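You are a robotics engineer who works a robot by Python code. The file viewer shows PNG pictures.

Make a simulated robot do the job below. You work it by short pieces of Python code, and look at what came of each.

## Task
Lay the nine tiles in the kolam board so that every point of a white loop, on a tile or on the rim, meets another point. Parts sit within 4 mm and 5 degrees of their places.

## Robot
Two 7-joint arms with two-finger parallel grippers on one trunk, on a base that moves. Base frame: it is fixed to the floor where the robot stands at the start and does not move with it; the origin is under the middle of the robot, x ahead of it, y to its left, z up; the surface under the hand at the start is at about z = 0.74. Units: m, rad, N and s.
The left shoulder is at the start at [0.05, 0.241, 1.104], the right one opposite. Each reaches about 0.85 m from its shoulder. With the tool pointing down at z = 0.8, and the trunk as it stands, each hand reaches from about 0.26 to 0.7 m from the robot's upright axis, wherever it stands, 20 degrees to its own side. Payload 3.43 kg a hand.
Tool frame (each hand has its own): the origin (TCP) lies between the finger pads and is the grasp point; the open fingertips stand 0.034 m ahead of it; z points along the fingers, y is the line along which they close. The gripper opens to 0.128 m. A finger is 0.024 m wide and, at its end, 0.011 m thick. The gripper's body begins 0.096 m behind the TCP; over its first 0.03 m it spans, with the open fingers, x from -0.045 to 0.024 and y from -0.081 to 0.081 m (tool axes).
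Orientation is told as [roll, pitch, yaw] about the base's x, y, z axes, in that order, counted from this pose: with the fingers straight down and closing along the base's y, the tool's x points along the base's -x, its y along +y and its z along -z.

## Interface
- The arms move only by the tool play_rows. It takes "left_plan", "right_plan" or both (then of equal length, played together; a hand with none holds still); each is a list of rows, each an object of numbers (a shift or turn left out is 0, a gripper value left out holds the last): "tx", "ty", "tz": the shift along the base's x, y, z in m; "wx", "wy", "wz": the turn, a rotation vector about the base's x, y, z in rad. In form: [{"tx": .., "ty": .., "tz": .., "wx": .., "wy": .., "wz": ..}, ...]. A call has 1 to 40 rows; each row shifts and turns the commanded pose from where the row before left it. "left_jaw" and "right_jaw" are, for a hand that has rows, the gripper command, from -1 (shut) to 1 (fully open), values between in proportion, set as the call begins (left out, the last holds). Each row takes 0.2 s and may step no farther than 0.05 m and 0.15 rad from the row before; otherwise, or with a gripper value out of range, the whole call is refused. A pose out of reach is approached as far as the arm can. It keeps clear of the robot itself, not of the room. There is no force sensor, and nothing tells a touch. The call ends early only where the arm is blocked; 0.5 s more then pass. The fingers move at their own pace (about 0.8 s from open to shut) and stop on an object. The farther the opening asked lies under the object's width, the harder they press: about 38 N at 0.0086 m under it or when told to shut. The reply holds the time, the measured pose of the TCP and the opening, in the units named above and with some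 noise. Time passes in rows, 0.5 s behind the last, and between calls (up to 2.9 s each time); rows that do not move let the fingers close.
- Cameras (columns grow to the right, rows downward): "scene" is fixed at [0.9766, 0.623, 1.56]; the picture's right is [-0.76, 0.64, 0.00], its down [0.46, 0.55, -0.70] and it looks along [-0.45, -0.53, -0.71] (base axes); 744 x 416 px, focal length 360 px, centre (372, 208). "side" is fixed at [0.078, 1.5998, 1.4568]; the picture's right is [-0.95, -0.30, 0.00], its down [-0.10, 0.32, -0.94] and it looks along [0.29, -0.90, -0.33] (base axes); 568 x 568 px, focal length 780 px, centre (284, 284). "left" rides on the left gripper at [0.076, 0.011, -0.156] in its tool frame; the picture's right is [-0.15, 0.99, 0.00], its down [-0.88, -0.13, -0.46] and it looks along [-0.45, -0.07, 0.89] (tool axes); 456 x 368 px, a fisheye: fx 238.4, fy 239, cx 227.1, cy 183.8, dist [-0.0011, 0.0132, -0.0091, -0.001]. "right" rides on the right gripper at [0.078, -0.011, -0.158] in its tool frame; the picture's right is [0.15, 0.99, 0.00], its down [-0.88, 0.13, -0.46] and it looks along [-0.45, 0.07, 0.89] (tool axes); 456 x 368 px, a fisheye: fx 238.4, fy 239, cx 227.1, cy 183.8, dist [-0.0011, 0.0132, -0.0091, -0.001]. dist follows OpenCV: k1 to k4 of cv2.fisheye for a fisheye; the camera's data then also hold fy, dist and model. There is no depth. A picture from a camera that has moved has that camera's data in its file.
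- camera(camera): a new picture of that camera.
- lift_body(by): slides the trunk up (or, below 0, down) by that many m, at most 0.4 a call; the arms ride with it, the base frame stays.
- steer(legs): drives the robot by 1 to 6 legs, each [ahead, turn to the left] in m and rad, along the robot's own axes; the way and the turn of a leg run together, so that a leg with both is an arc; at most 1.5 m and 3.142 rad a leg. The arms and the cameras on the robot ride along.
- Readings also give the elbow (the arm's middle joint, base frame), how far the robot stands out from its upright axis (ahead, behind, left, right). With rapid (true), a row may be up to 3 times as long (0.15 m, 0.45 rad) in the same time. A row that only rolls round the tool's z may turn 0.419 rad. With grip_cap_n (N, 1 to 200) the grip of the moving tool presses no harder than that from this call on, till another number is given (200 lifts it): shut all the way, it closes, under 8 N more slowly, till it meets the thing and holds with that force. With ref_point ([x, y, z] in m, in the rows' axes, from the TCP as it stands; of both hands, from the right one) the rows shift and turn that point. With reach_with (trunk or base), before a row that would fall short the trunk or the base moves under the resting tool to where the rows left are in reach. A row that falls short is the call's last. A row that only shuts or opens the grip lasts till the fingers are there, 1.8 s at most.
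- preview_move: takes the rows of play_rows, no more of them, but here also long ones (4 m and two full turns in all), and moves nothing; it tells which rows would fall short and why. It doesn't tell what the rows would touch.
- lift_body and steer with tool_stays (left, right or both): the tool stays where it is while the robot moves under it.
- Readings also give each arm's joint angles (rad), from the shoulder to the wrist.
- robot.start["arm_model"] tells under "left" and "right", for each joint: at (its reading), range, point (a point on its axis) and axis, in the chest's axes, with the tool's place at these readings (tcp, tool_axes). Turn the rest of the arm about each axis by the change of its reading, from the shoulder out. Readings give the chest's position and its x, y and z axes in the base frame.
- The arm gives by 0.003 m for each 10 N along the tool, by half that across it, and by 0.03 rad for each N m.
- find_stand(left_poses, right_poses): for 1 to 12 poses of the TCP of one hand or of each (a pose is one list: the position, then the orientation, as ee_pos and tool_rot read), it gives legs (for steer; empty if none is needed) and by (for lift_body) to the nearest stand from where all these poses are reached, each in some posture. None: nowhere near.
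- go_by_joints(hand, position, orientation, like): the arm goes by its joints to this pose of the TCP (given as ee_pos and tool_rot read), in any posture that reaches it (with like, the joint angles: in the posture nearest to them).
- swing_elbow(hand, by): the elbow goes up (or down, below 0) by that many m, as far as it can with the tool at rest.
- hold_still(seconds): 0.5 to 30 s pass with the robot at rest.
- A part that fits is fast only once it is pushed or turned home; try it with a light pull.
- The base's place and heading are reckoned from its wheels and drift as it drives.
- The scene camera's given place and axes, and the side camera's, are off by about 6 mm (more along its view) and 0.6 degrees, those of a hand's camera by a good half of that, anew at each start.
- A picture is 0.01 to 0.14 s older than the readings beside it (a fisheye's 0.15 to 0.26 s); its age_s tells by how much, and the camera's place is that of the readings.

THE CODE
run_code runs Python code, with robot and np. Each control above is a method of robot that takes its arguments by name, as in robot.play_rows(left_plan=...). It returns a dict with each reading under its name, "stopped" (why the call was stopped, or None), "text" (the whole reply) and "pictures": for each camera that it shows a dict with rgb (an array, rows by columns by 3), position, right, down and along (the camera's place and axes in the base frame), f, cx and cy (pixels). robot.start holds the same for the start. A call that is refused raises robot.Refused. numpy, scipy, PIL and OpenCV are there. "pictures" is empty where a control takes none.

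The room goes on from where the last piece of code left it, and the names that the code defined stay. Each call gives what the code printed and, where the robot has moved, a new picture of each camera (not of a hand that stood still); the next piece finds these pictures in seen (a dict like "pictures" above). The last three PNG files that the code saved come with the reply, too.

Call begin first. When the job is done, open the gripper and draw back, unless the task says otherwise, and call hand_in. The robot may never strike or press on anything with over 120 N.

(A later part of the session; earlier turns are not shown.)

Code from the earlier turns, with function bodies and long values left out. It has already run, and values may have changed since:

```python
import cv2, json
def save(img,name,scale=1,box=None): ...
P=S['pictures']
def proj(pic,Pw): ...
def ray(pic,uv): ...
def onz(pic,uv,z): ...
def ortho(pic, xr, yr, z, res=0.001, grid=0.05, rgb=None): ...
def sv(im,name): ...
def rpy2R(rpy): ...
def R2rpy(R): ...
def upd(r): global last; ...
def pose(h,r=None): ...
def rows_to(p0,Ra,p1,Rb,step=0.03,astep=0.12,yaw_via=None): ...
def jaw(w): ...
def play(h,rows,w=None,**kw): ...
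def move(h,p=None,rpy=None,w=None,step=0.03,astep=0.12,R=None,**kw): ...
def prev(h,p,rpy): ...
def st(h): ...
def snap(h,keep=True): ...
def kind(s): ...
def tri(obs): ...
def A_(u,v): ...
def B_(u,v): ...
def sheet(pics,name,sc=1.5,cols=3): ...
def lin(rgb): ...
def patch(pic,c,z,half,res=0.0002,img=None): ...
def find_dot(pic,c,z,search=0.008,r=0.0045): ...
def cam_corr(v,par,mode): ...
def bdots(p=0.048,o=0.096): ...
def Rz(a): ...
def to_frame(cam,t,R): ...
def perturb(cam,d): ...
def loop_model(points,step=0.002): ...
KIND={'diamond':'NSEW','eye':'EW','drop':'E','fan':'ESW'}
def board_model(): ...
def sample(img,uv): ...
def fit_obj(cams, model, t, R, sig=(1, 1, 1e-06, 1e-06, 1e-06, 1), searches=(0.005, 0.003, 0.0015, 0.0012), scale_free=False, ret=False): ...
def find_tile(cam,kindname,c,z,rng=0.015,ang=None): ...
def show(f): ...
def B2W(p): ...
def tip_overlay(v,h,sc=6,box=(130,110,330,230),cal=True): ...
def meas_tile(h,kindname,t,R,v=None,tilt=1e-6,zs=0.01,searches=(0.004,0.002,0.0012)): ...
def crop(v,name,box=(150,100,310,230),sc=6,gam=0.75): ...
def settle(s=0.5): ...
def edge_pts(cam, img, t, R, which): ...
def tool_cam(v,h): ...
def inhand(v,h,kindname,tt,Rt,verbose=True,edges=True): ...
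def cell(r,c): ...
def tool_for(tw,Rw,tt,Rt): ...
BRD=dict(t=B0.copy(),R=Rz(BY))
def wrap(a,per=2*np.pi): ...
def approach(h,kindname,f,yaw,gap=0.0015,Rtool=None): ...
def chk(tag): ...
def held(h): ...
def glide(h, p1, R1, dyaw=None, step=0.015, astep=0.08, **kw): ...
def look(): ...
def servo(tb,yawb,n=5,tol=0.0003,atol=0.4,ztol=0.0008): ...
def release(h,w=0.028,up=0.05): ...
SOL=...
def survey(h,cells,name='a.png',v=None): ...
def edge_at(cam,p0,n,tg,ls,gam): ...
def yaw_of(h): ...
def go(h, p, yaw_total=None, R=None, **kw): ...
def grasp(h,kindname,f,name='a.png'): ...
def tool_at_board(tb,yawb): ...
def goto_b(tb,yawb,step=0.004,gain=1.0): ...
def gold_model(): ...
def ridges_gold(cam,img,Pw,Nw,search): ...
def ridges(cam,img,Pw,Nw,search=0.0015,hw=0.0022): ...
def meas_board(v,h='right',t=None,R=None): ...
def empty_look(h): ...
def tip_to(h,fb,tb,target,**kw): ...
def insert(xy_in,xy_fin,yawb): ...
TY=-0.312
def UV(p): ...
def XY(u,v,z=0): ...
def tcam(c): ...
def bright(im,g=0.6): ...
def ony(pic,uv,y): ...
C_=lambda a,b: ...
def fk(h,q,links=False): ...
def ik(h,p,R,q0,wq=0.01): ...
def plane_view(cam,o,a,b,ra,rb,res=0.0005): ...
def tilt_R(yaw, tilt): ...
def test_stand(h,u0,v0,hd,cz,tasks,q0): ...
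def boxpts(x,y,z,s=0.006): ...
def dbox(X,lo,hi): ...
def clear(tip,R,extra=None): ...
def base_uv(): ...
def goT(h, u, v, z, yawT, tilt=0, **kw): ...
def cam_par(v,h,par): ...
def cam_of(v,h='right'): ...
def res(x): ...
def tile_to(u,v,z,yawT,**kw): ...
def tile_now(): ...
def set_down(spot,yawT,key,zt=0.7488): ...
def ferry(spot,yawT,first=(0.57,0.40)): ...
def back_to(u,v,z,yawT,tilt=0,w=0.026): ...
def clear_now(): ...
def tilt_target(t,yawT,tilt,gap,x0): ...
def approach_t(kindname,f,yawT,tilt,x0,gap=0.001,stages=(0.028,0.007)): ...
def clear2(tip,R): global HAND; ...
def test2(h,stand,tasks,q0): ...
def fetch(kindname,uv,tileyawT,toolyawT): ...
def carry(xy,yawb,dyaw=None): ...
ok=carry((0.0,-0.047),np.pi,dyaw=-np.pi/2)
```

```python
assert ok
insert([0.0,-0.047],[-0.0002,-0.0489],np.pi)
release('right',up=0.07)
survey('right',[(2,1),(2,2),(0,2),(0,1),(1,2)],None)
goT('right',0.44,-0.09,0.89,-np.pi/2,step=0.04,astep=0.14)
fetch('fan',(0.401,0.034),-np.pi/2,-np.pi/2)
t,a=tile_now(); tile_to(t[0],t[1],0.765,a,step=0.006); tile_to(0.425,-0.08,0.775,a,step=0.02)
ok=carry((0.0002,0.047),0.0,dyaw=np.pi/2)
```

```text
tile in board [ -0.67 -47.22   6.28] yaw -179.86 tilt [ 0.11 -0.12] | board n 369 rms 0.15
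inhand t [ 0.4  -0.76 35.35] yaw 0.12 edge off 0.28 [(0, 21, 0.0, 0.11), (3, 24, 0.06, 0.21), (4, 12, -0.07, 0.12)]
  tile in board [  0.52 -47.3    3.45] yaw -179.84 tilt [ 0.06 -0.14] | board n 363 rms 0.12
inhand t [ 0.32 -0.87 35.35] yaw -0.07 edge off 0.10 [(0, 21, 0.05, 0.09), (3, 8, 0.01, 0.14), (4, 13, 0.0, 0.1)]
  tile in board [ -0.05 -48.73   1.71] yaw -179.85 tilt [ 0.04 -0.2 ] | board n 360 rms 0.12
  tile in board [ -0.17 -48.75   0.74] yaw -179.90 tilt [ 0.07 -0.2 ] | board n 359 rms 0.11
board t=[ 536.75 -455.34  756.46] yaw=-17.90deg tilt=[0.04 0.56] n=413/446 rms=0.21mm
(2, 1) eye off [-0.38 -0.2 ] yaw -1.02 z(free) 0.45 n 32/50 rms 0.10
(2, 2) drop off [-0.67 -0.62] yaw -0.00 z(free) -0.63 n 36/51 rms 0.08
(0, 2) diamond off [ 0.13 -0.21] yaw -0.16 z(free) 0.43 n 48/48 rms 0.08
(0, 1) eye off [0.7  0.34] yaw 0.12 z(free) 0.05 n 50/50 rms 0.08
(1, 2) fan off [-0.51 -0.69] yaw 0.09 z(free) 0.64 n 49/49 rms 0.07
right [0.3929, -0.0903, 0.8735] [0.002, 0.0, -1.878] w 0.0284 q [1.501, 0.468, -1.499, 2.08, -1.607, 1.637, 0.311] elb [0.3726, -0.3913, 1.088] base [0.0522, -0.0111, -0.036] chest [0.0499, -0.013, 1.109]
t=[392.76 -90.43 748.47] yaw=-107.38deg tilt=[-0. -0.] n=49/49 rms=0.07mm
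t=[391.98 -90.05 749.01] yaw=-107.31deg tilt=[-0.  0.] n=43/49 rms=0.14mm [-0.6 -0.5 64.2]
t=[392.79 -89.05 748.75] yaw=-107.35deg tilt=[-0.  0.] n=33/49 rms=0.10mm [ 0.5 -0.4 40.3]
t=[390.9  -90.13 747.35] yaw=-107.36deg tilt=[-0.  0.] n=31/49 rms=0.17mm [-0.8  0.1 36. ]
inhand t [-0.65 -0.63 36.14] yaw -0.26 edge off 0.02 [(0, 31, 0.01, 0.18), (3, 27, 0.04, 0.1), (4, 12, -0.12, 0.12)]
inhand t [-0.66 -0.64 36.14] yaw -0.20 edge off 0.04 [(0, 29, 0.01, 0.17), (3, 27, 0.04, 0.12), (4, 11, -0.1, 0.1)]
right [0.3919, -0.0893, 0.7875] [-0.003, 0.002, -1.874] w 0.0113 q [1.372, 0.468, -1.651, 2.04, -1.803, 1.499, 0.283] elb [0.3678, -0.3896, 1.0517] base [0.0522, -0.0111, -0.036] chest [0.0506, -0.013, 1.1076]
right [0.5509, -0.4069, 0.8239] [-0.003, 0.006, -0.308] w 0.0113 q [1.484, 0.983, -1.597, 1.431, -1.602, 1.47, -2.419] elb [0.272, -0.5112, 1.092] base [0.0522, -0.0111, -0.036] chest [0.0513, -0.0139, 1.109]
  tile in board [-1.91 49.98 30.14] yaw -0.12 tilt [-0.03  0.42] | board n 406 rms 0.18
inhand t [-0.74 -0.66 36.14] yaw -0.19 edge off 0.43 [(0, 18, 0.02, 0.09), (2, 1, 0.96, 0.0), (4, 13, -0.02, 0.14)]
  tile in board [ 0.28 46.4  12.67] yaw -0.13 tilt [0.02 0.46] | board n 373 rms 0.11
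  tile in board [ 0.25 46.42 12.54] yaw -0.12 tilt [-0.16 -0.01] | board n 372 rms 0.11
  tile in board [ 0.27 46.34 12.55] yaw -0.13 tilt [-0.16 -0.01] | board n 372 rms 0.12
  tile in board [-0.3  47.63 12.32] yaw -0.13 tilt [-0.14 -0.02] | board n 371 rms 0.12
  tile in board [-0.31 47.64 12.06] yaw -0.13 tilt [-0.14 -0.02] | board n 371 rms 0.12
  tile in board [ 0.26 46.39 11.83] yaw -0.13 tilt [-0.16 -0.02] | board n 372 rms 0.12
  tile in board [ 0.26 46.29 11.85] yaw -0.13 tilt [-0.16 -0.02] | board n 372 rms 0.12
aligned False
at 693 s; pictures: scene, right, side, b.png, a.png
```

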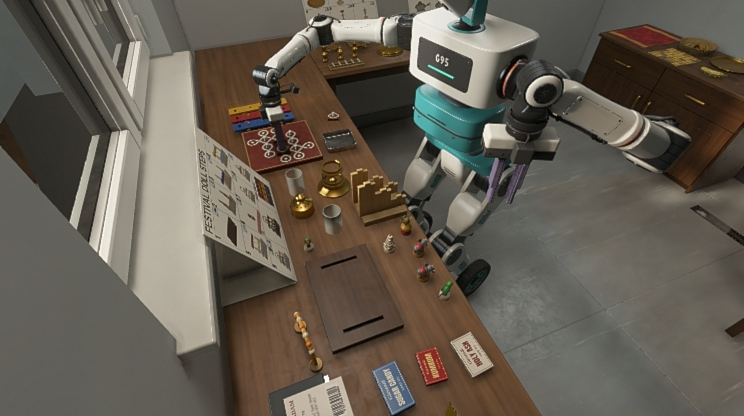

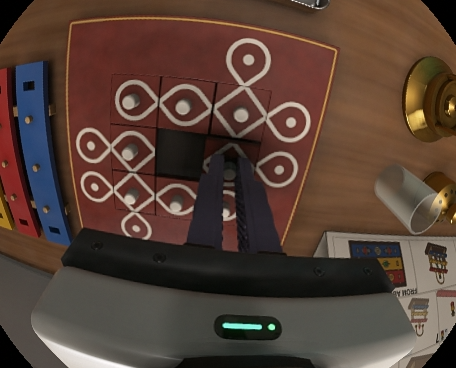

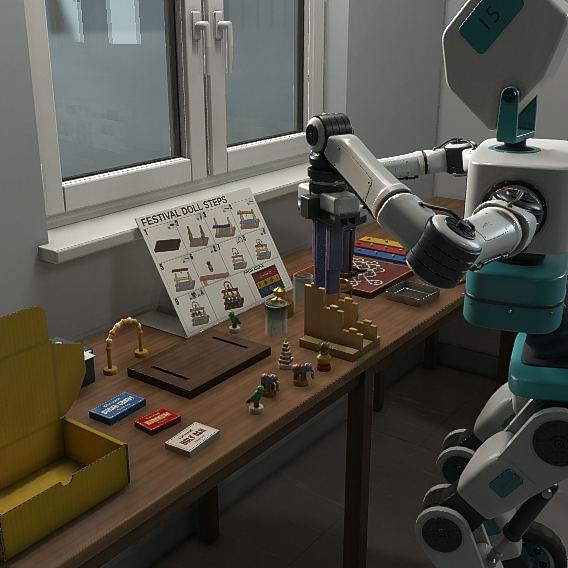

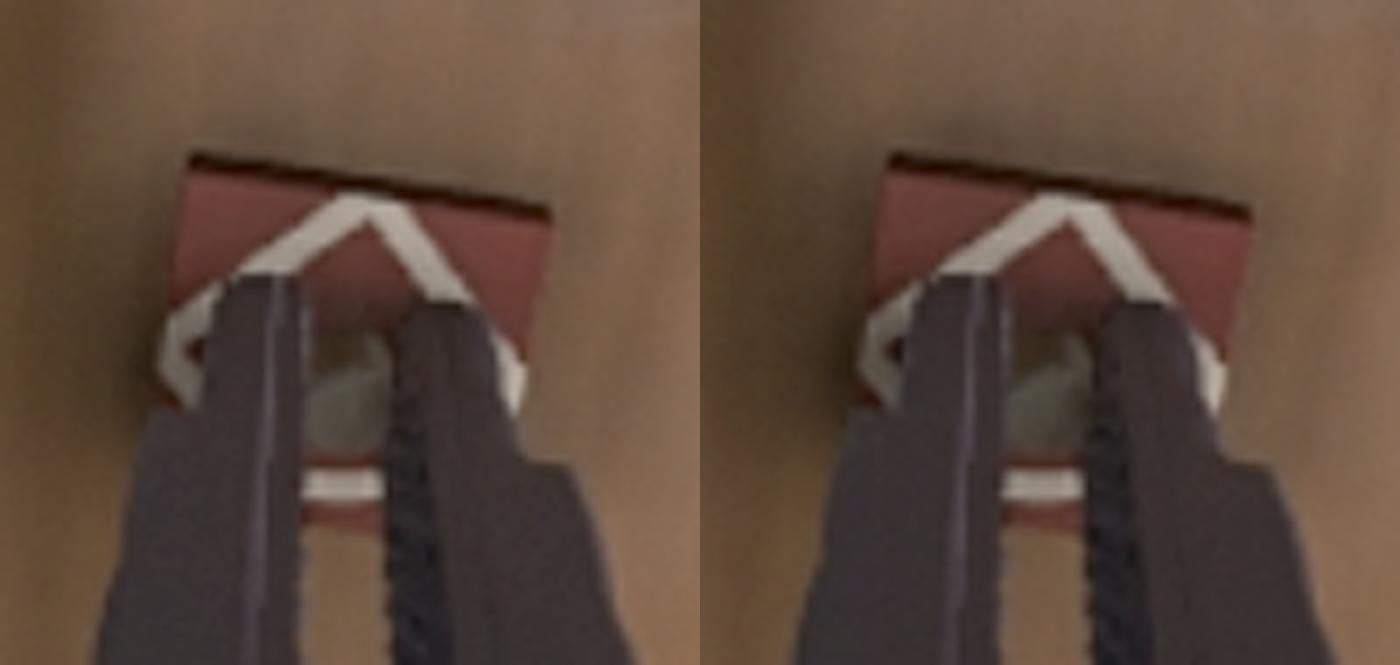

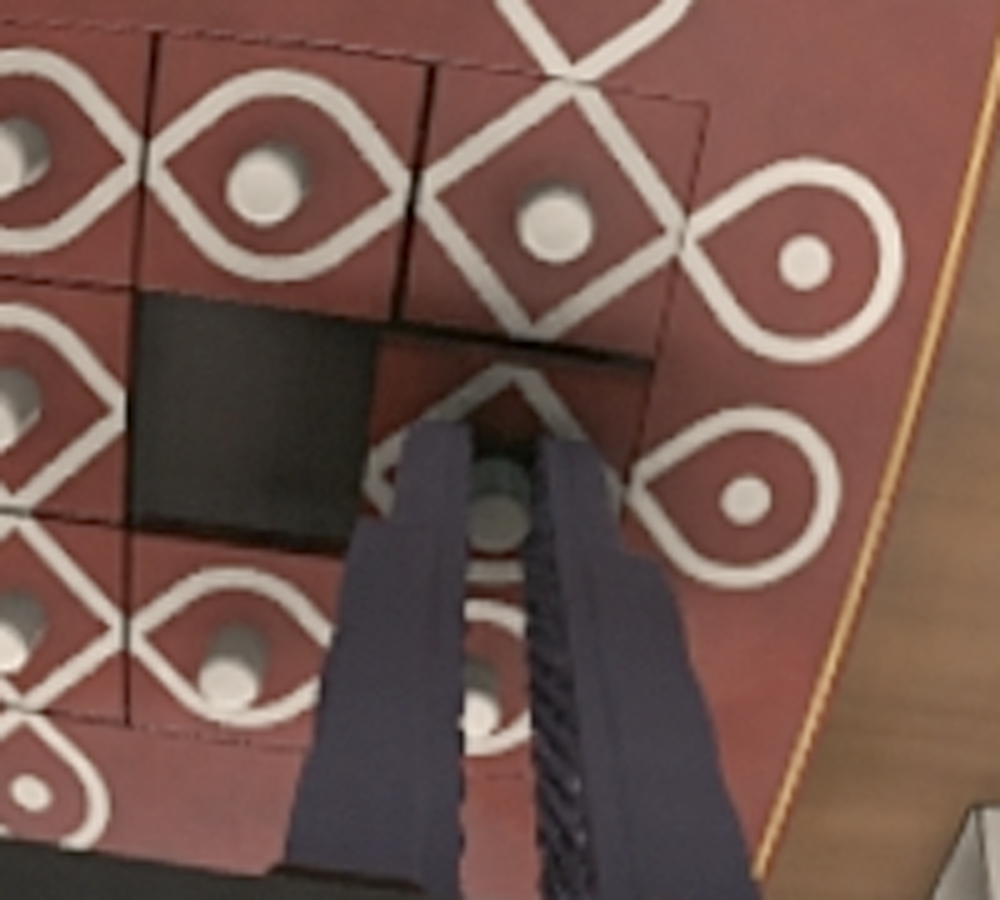

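```python
insert([0.0002,0.0464],[0.0,0.049],0)
release('right',up=0.07)
go('right',BRD['t']+BRD['R']@np.array([0.045,0.0,0.11]),0,step=0.03,w=0.128); settle(); settle()
survey('right',[rc for rc in SOL if rc!=(1,1)])
```

```text
tile in board [ 0.48 47.17  7.29] yaw -0.13 tilt [-0.15 -0.01] | board n 367 rms 0.11
inhand t [-0.75 -0.71 36.14] yaw 0.12 edge off 0.20 [(0, 20, 0.05, 0.06), (3, 14, -0.01, 0.17), (4, 12, 0.04, 0.13)]
  tile in board [ 0.41 46.74  3.26] yaw -0.14 tilt [-0.15 -0.02] | board n 365 rms 0.12
inhand t [-0.8  -0.86 36.14] yaw -0.27 edge off 0.15 [(0, 18, 0.05, 0.1), (3, 24, -0.02, 0.1), (4, 13, 0.07, 0.15)]
  tile in board [-0.44 48.87  2.06] yaw -0.12 tilt [-0.13 -0.01] | board n 359 rms 0.11
  tile in board [ 0.54 48.5   0.3 ] yaw -0.13 tilt [-0.14 -0.01] | board n 361 rms 0.10
board t=[ 538.53 -455.66  759.04] yaw=-17.72deg tilt=[ 0.02 -0.54] n=380/446 rms=0.20mm
(0, 0) drop off [0.65 0.52] yaw 0.21 z(free) 0.58 n 51/51 rms 0.08
(0, 1) eye off [0.68 0.28] yaw 0.09 z(free) 0.43 n 50/50 rms 0.08
(0, 2) diamond off [ 0.07 -0.32] yaw -0.09 z(free) 0.79 n 48/48 rms 0.08
(1, 0) fan off [0.76 0.48] yaw 0.07 z(free) 0.48 n 49/49 rms 0.08
(1, 2) fan off [-0.54 -0.75] yaw 0.04 z(free) -0.14 n 49/49 rms 0.07
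(2, 0) diamond off [-0.76  0.83] yaw 0.15 z(free) 0.59 n 48/48 rms 0.08
(2, 1) eye off [-0.35 -0.3 ] yaw -0.81 z(free) -0.00 n 50/50 rms 0.05
(2, 2) drop off [-0.67 -0.71] yaw 0.15 z(free) -0.52 n 51/51 rms 0.06
at 705 s; pictures: scene, right, side, a.png
```

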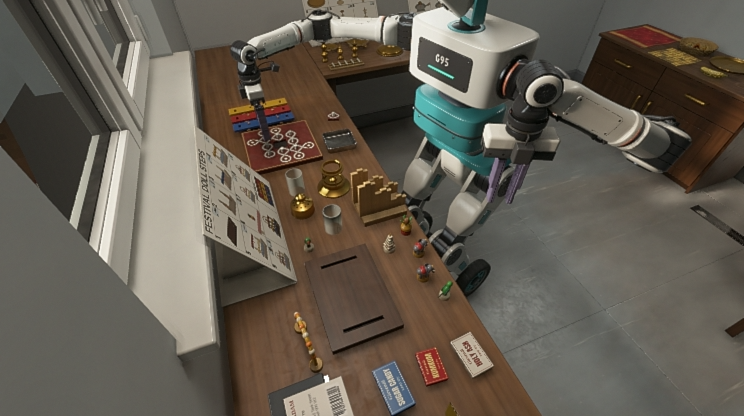

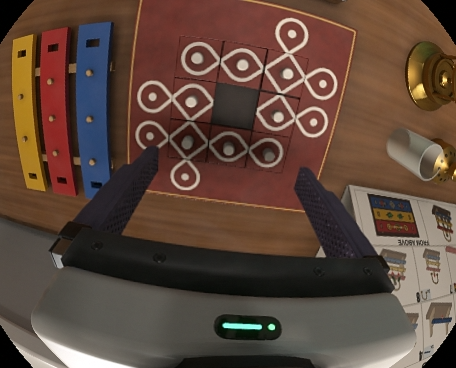

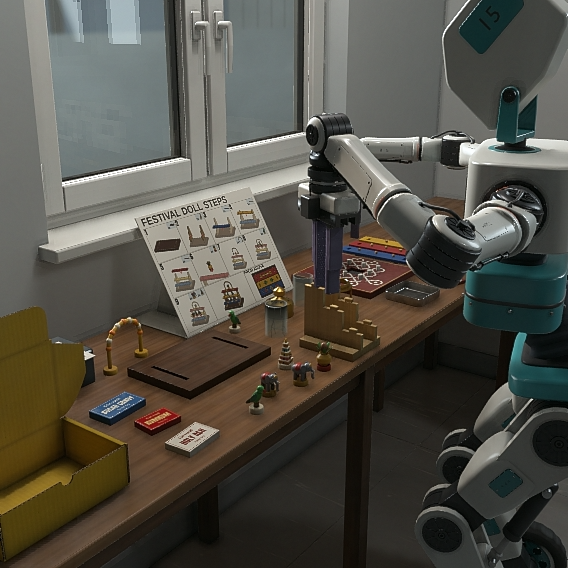

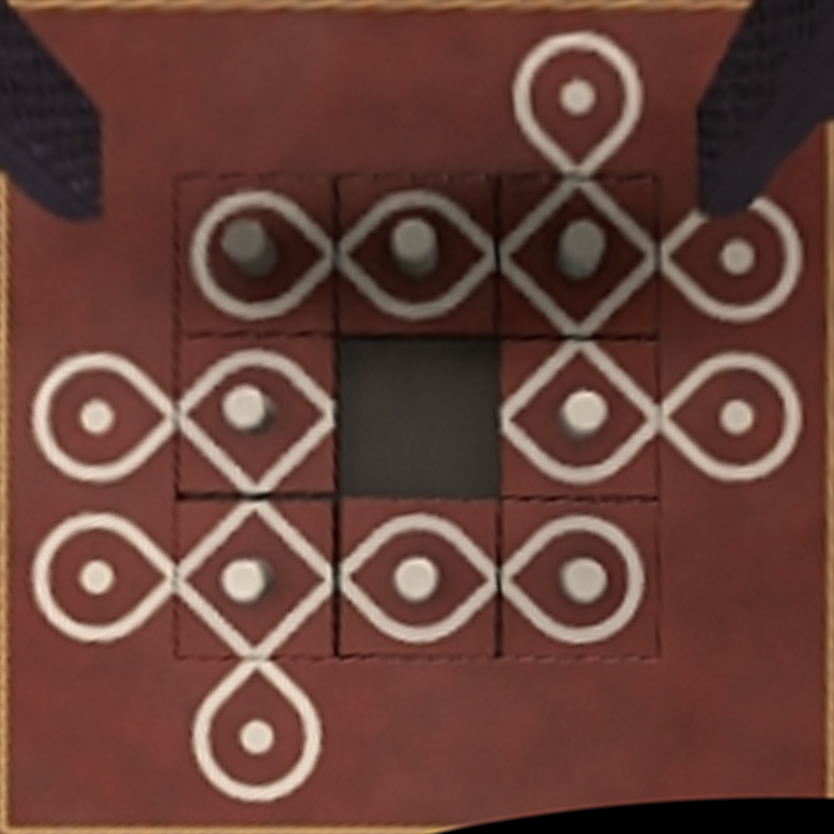

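```python
t3=UV(BRD['t']+BRD['R']@np.array([-0.2453,-0.12875,0])); a3=np.radians(70.4)+wrap(np.arctan2(BRD['R'][1,0],BRD['R'][0,0])-TY); print(t3,a3)
fetch('eye',(t3[0],t3[1]),a3,a3-np.pi)
ok=carry((0.0003,-0.0001),0.0)
```

```text
[ 0.40734653 -0.39965413  0.75732789] 1.2315311345261837
right [0.2647, -0.5059, 0.875] [-0.007, 0.004, -2.22] w 0.0321 q [1.564, 2.019, -1.539, 2.231, -1.545, 1.59, -0.744] elb [-0.0343, -0.5404, 1.1046] base [0.0522, -0.0111, -0.036] chest [0.0502, -0.0133, 1.1036]
t=[ 264.12 -503.09  748.74] yaw=52.62deg tilt=[-0. -0.] n=50/50 rms=0.08mm
t=[ 263.13 -502.96  748.48] yaw=52.53deg tilt=[-0. -0.] n=42/50 rms=0.08mm [-0.3 -0.3 63.4]
t=[ 263.94 -502.69  749.31] yaw=53.26deg tilt=[-0.  0.] n=33/50 rms=0.08mm [-0.  -0.1 41.3]
t=[ 264.28 -502.71  749.04] yaw=53.37deg tilt=[-0. -0.] n=29/50 rms=0.06mm [ 0.6 -0.3 35.5]
inhand t [ 0.58 -0.49 35.56] yaw -179.72 edge off 0.24 [(0, 27, -0.04, 0.1), (1, 43, 0.02, 0.17), (2, 12, -0.06, 0.14), (4, 2, 0.08, 0.07)]
inhand t [ 0.57 -0.49 35.56] yaw -179.63 edge off 0.26 [(0, 27, -0.04, 0.1), (1, 43, 0.02, 0.16), (2, 12, -0.05, 0.13), (4, 3, 0.09, 0.14)]
right [0.2637, -0.503, 0.7873] [0.002, 0.005, -2.222] w 0.0112 q [1.445, 1.979, -1.77, 2.211, -1.721, 1.285, -0.707] elb [-0.023, -0.5434, 1.1091] base [0.0522, -0.0111, -0.036] chest [0.0506, -0.0133, 1.1005]
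right [0.5365, -0.4556, 0.8233] [0.007, 0.004, 2.828] w 0.0112 q [1.524, 1.08, -1.635, 1.424, -1.585, 1.464, 0.625] elb [0.245, -0.5282, 1.0939] base [0.0522, -0.0111, -0.036] chest [0.0512, -0.0149, 1.1008]
  tile in board [ 0.81 -1.09 29.94] yaw 0.10 tilt [ 0.12 -0.28] | board n 411 rms 0.16
inhand t [ 0.65 -0.82 35.56] yaw 178.94 edge off 0.02 [(0, 20, -0.03, 0.05), (1, 3, 1.05, 0.68), (2, 8, -0.03, 0.16), (4, 4, -0.06, 0.67)]
  tile in board [ 0.62 -0.37 12.77] yaw 0.11 tilt [ 0.15 -0.24] | board n 370 rms 0.15
aligned True
at 729 s; pictures: scene, right, side, b.png, a.png
```

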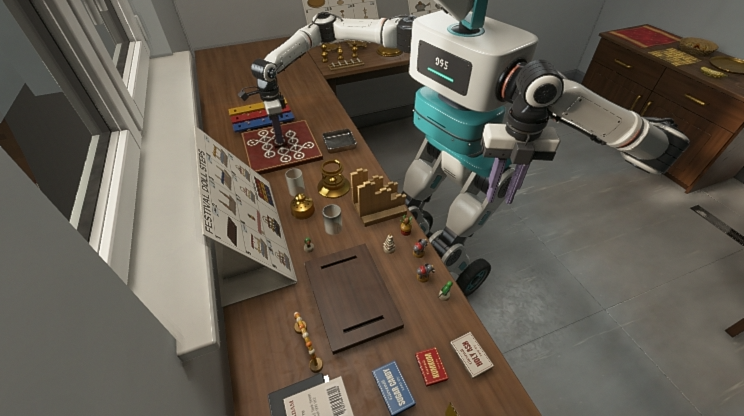

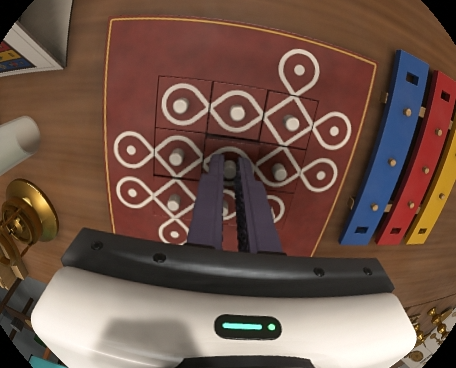

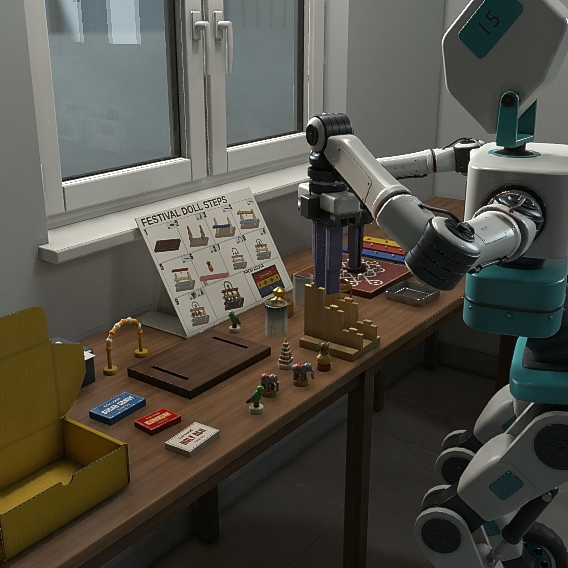

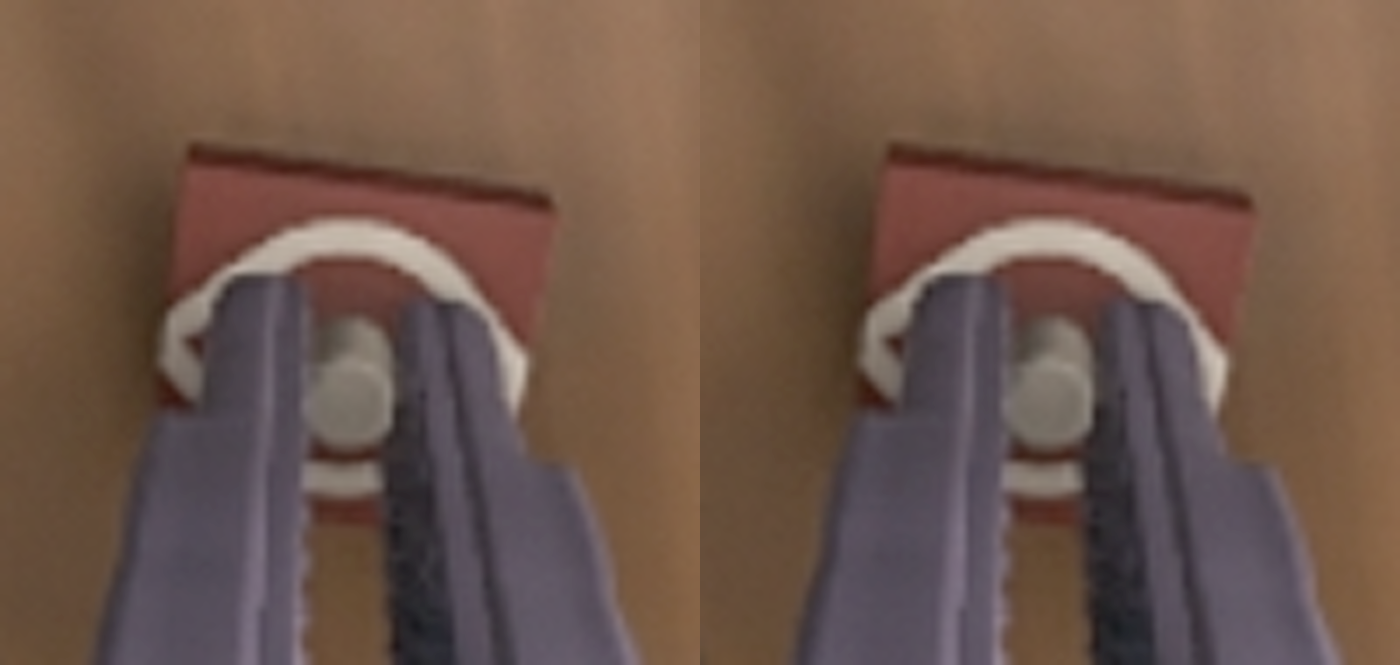

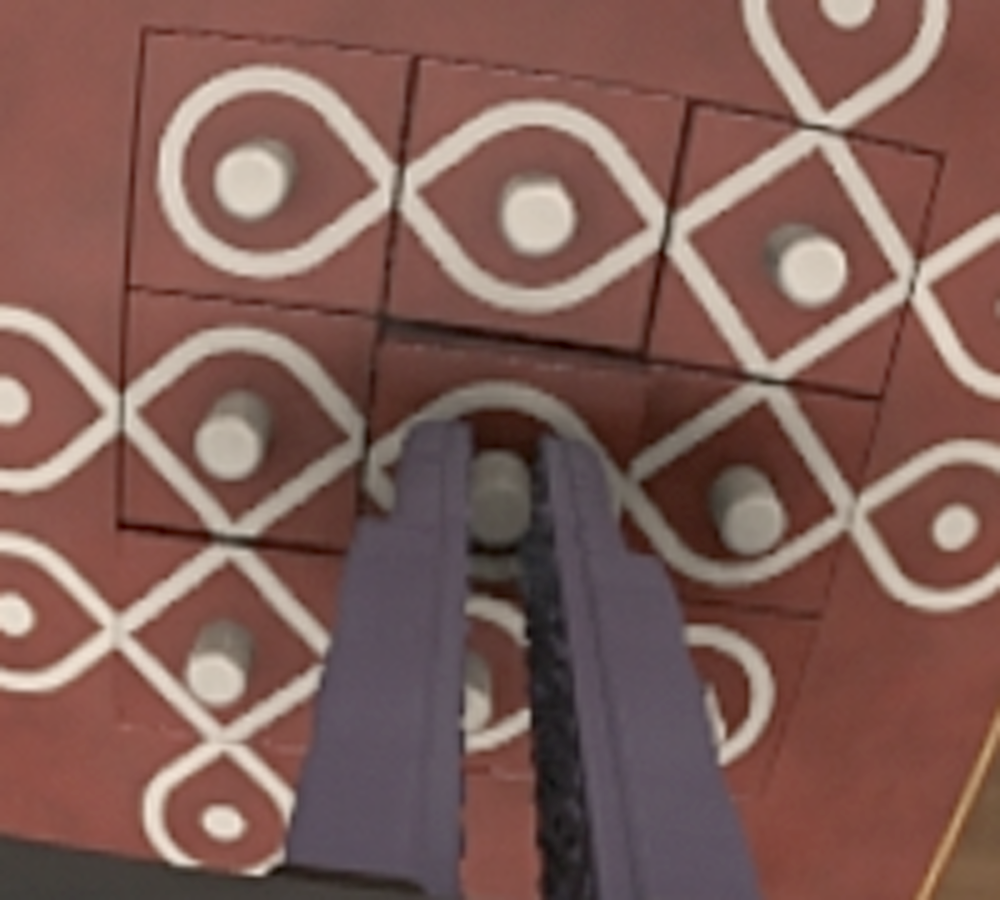

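```python
assert ok
insert([0.0003,-0.0002],[0.0002,-0.0001],0)
release('right',up=0.07)
go('right',BRD['t']+BRD['R']@np.array([-0.045,0.0,0.11]),0,step=0.03,w=0.128); settle(); settle()
c1=survey('right',list(SOL),'a.png')
go('right',BRD['t']+BRD['R']@np.array([0.0,-0.05,0.11]),np.pi/2,step=0.03,astep=0.14); settle()
c2=survey('right',list(SOL),'b.png')
for rc,(k,a) in SOL.items():
    g=fit_obj([c1,c2],loop_model(KIND[k]),cell(*rc),Rz(a),sig=(1,1,0.01,0.1,0.1,1),searches=(0.003,0.0015,0.0012))
    print(rc,'two views: off',np.round((g['t']-cell(*rc))*1000,2),'yaw %.2f'%np.degrees(wrap(g['yaw']-a)),'tilt',np.round(np.degrees(g['R'][:2,2]),2),'n %d/%d'%(g['n'],g['N']))
```

```text
tile in board [ 0.84 -0.28  7.58] yaw 0.11 tilt [ 0.14 -0.25] | board n 363 rms 0.11
inhand t [ 0.72 -0.48 35.56] yaw -179.68 edge off 0.17 [(0, 20, -0.05, 0.11), (1, 38, 0.02, 0.15), (2, 8, -0.09, 0.05)]
  tile in board [ 0.81 -0.37  3.33] yaw 0.11 tilt [ 0.15 -0.25] | board n 360 rms 0.11
inhand t [ 0.7  -0.64 35.56] yaw -179.75 edge off -0.05 [(0, 19, -0.01, 0.05), (1, 20, 0.02, 0.15), (2, 11, -0.02, 0.08)]
  tile in board [-0.13 -0.09  1.75] yaw 0.10 tilt [ 0.14 -0.24] | board n 359 rms 0.10
  tile in board [-0.17 -0.13  0.27] yaw 0.11 tilt [ 0.14 -0.25] | board n 358 rms 0.10
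board t=[ 537.25 -455.09  758.76] yaw=-17.78deg tilt=[0.01 0.47] n=379/446 rms=0.19mm
(0, 0) drop off [0.59 0.56] yaw 0.63 z(free) -0.27 n 51/51 rms 0.05
(0, 1) eye off [0.65 0.29] yaw 0.03 z(free) 0.14 n 50/50 rms 0.06
(0, 2) diamond off [ 0.08 -0.21] yaw 0.01 z(free) 0.51 n 48/48 rms 0.08
(1, 0) fan off [0.69 0.53] yaw -0.00 z(free) 0.15 n 49/49 rms 0.08
(1, 1) eye off [-0.23 -0.02] yaw 0.32 z(free) 0.15 n 50/50 rms 0.09
(1, 2) fan off [-0.55 -0.69] yaw 0.09 z(free) 0.24 n 49/49 rms 0.08
(2, 0) diamond off [-0.73  0.86] yaw -0.01 z(free) 0.61 n 48/48 rms 0.09
(2, 1) eye off [-0.34 -0.28] yaw -0.77 z(free) 0.47 n 50/50 rms 0.09
(2, 2) drop off [-0.63 -0.67] yaw -0.00 z(free) 0.43 n 51/51 rms 0.08
board t=[ 537.04 -455.79  757.47] yaw=-17.82deg tilt=[-0.53 -0.11] n=360/446 rms=0.17mm
(0, 0) drop off [0.69 0.6 ] yaw -0.08 z(free) 0.23 n 51/51 rms 0.07
(0, 1) eye off [0.7  0.37] yaw -0.06 z(free) 0.58 n 50/50 rms 0.08
(0, 2) diamond off [ 0.08 -0.17] yaw 0.06 z(free) 0.91 n 48/48 rms 0.08
(1, 0) fan off [0.76 0.5 ] yaw 0.05 z(free) 0.25 n 49/49 rms 0.06
(1, 1) eye off [-0.28  0.02] yaw 0.29 z(free) 0.01 n 50/50 rms 0.06
(1, 2) fan off [-0.63 -0.69] yaw -0.06 z(free) 0.35 n 49/49 rms 0.08
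(2, 0) diamond off [-0.73  0.79] yaw 0.17 z(free) 0.08 n 48/48 rms 0.05
(2, 1) eye off [-0.47 -0.33] yaw -0.79 z(free) 0.01 n 50/50 rms 0.07
(2, 2) drop off [-0.85 -0.68] yaw -0.27 z(free) -0.38 n 51/51 rms 0.09
(0, 0) two views: off [0.61 0.55 0.23] yaw 0.33 tilt [ 0.23 -0.14] n 102/102
(0, 1) two views: off [0.64 0.36 0.23] yaw -0.12 tilt [0.09 0.45] n 100/100
(0, 2) two views: off [ 0.06 -0.15  0.12] yaw 0.03 tilt [-0.15  0.46] n 96/96
(1, 0) two views: off [0.73 0.48 0.26] yaw -0.00 tilt [-0.42 -0.56] n 98/98
(1, 1) two views: off [-0.26 -0.01 -0.17] yaw 0.32 tilt [0.09 0.15] n 100/100
(1, 2) two views: off [-0.61 -0.73 -0.2 ] yaw 0.04 tilt [-0.22  0.58] n 98/98
(2, 0) two views: off [-0.7   0.81  0.08] yaw 0.10 tilt [ 0.54 -0.16] n 96/96
(2, 1) two views: off [-0.5  -0.34 -0.5 ] yaw -0.55 tilt [0.72 0.61] n 100/100
(2, 2) two views: off [-0.89 -0.88 -0.78] yaw 0.18 tilt [0.56 0.6 ] n 102/102
at 745 s; pictures: scene, right, side, a.png, b.png
```

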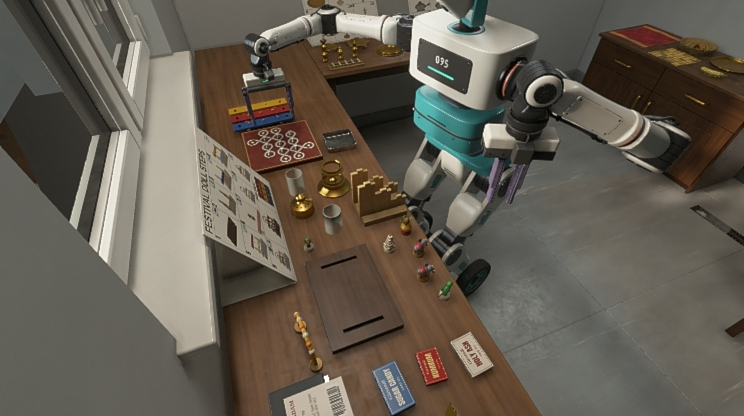

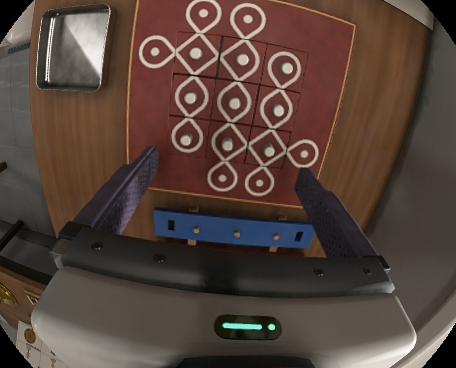

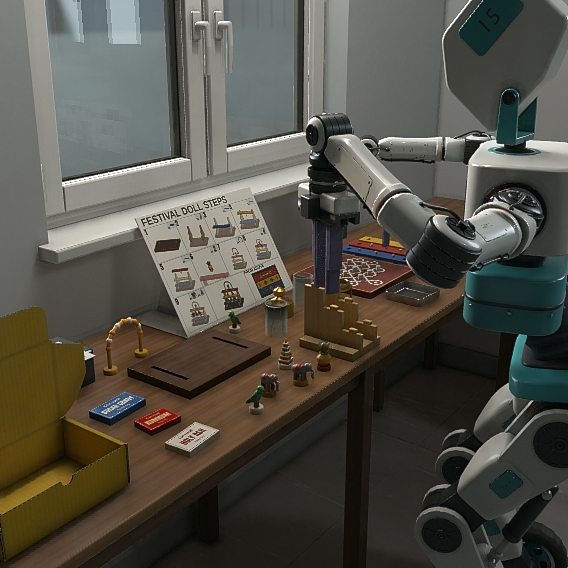

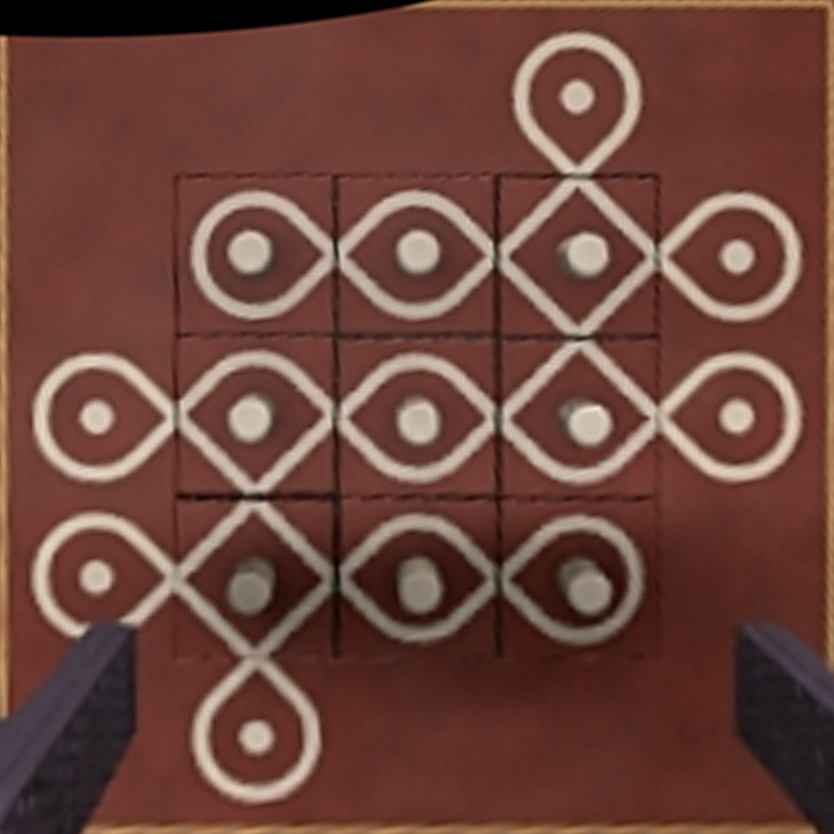

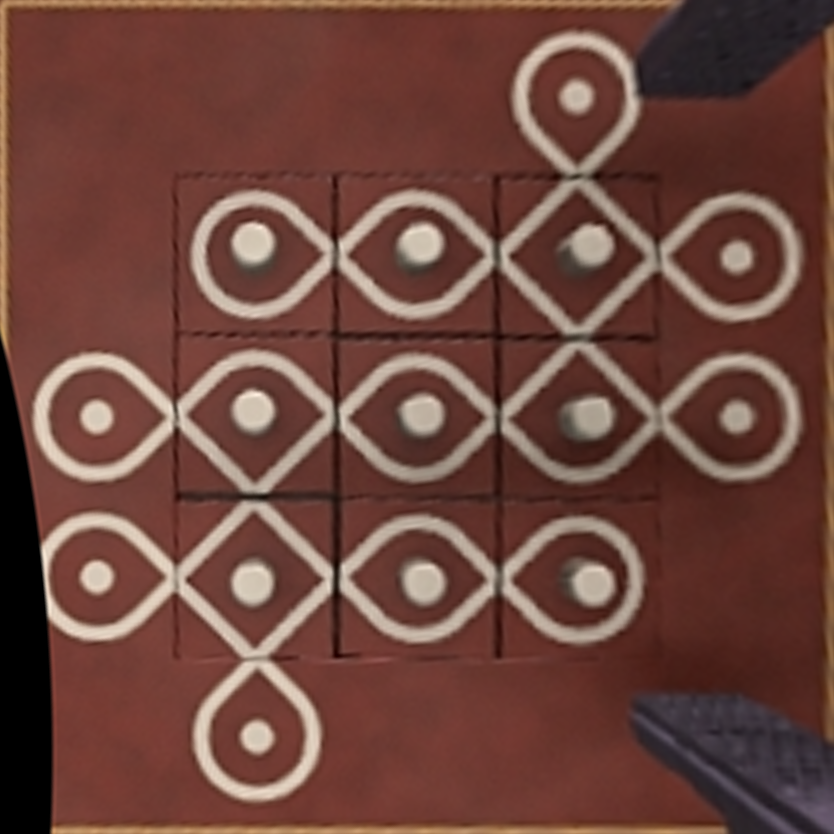

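```python
p,R=pose('right'); go('right',[p[0],p[1],0.97],0,step=0.03)
go('right',[0.36,-0.36,1.03],0,step=0.04,w=0.128)
play('left',[{}]*5,w=0.128); settle(2); st('left'); st('right')
now=robot.camera(camera='scene')['pictures']['scene']['rgb']; now2=robot.camera(camera='side')['pictures']['side']['rgb']
def trio(a,b,box,sc):
    x0,y0,x1,y1=box; a=a[y0:y1,x0:x1]; b=b[y0:y1,x0:x1]
    d=np.clip(np.abs(cv2.GaussianBlur(a,(3,3),0).astype(int)-cv2.GaussianBlur(b,(3,3),0))*4,0,255).astype(np.uint8)
    return cv2.resize(np.hstack([a,b,d]),None,fx=sc,fy=sc,interpolation=cv2.INTER_CUBIC)
sv(trio(P['scene']['rgb'],now,(185,85,505,416),2),'a.png')
```

```text
left [0.4007, 0.3605, 1.0303] [-0.002, 0.005, 0.793] w 0.1282 q [1.93, 1.408, -1.412, 2.026, -1.269, 1.998, -1.623] elb [0.1847, 0.5256, 1.1368] base [0.0522, -0.0111, -0.036] chest [0.0499, -0.0122, 1.11]
right [0.3598, -0.3605, 1.0291] [0.002, 0.001, -1.886] w 0.1279 q [1.819, 1.333, -1.262, 2.149, -1.199, 1.986, -0.387] elb [0.1688, -0.5554, 1.1367] base [0.0522, -0.0111, -0.036] chest [0.0499, -0.0122, 1.11]
at 753 s; pictures: scene, right, left, side, a.png
```

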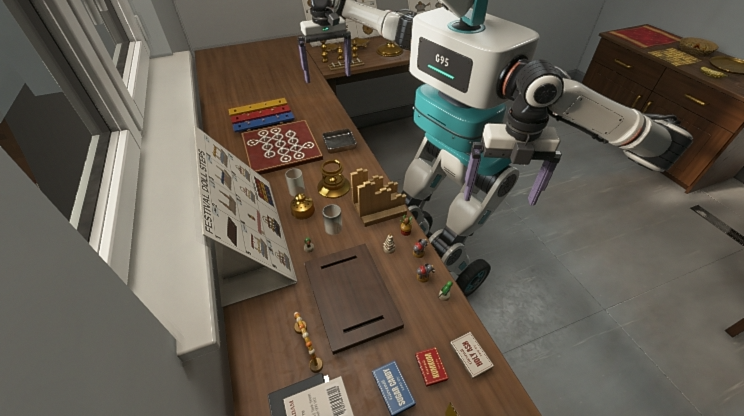

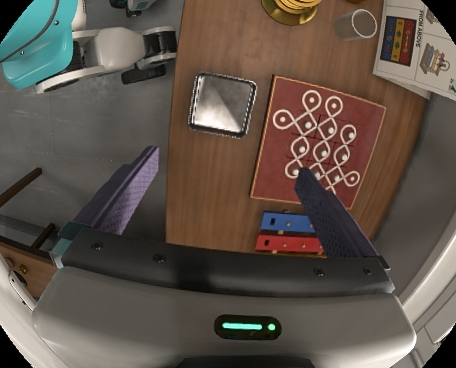

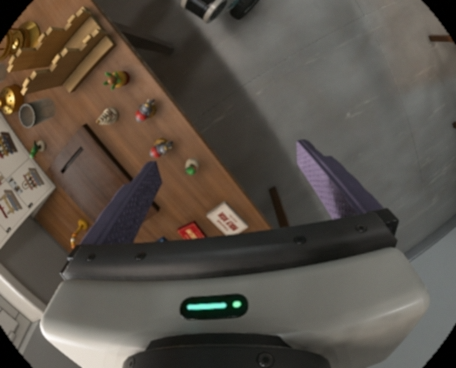

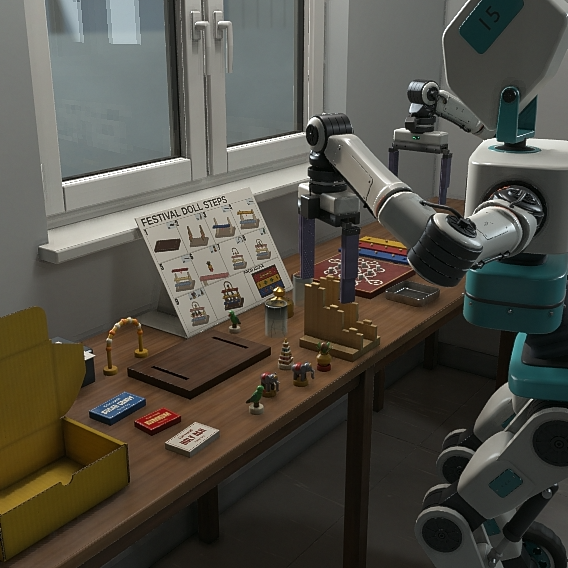

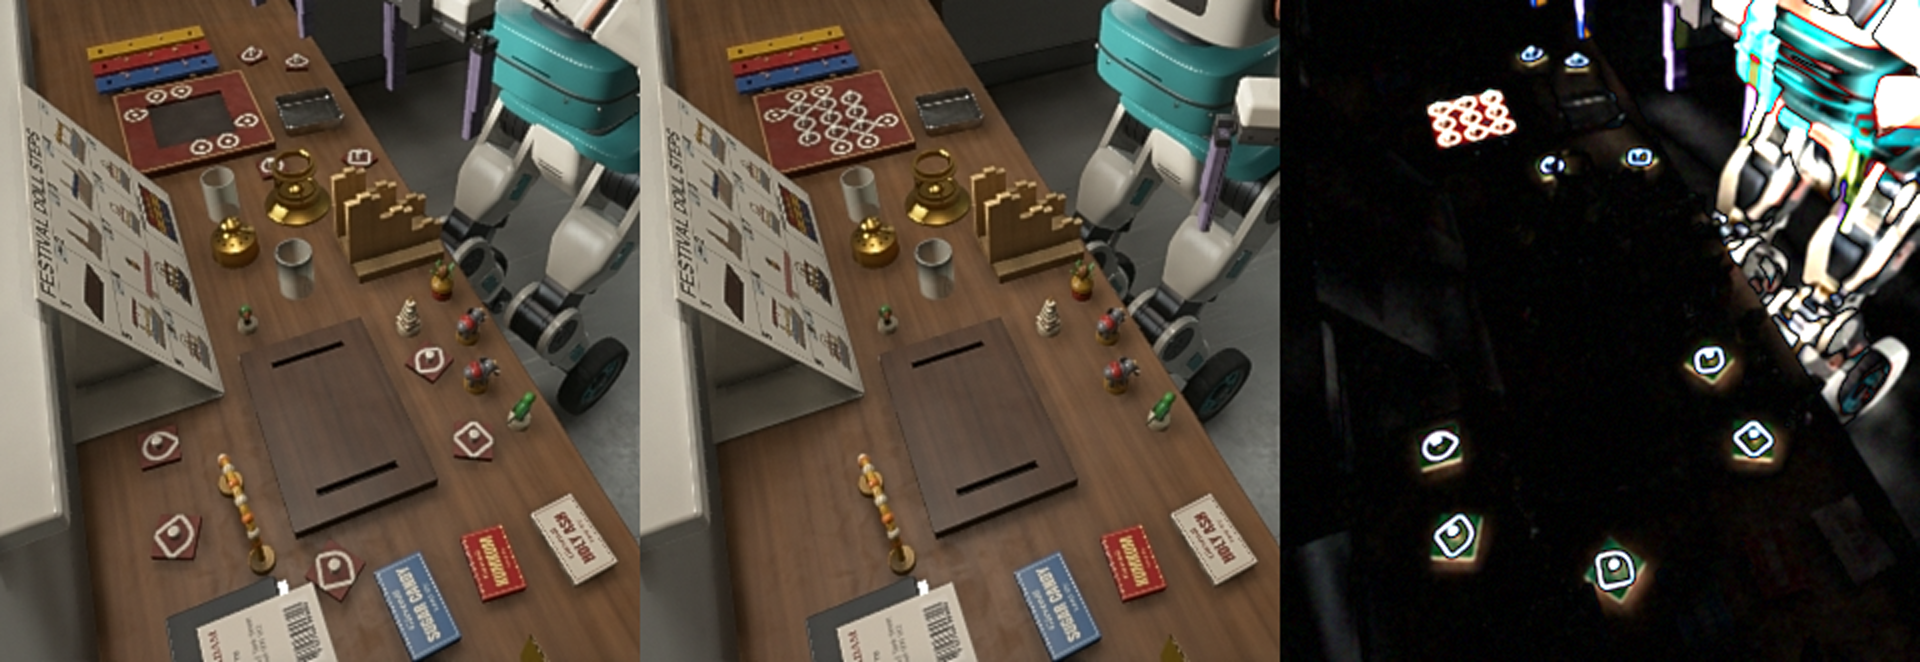

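Request:
hand_in()

```text
Handed in.
```

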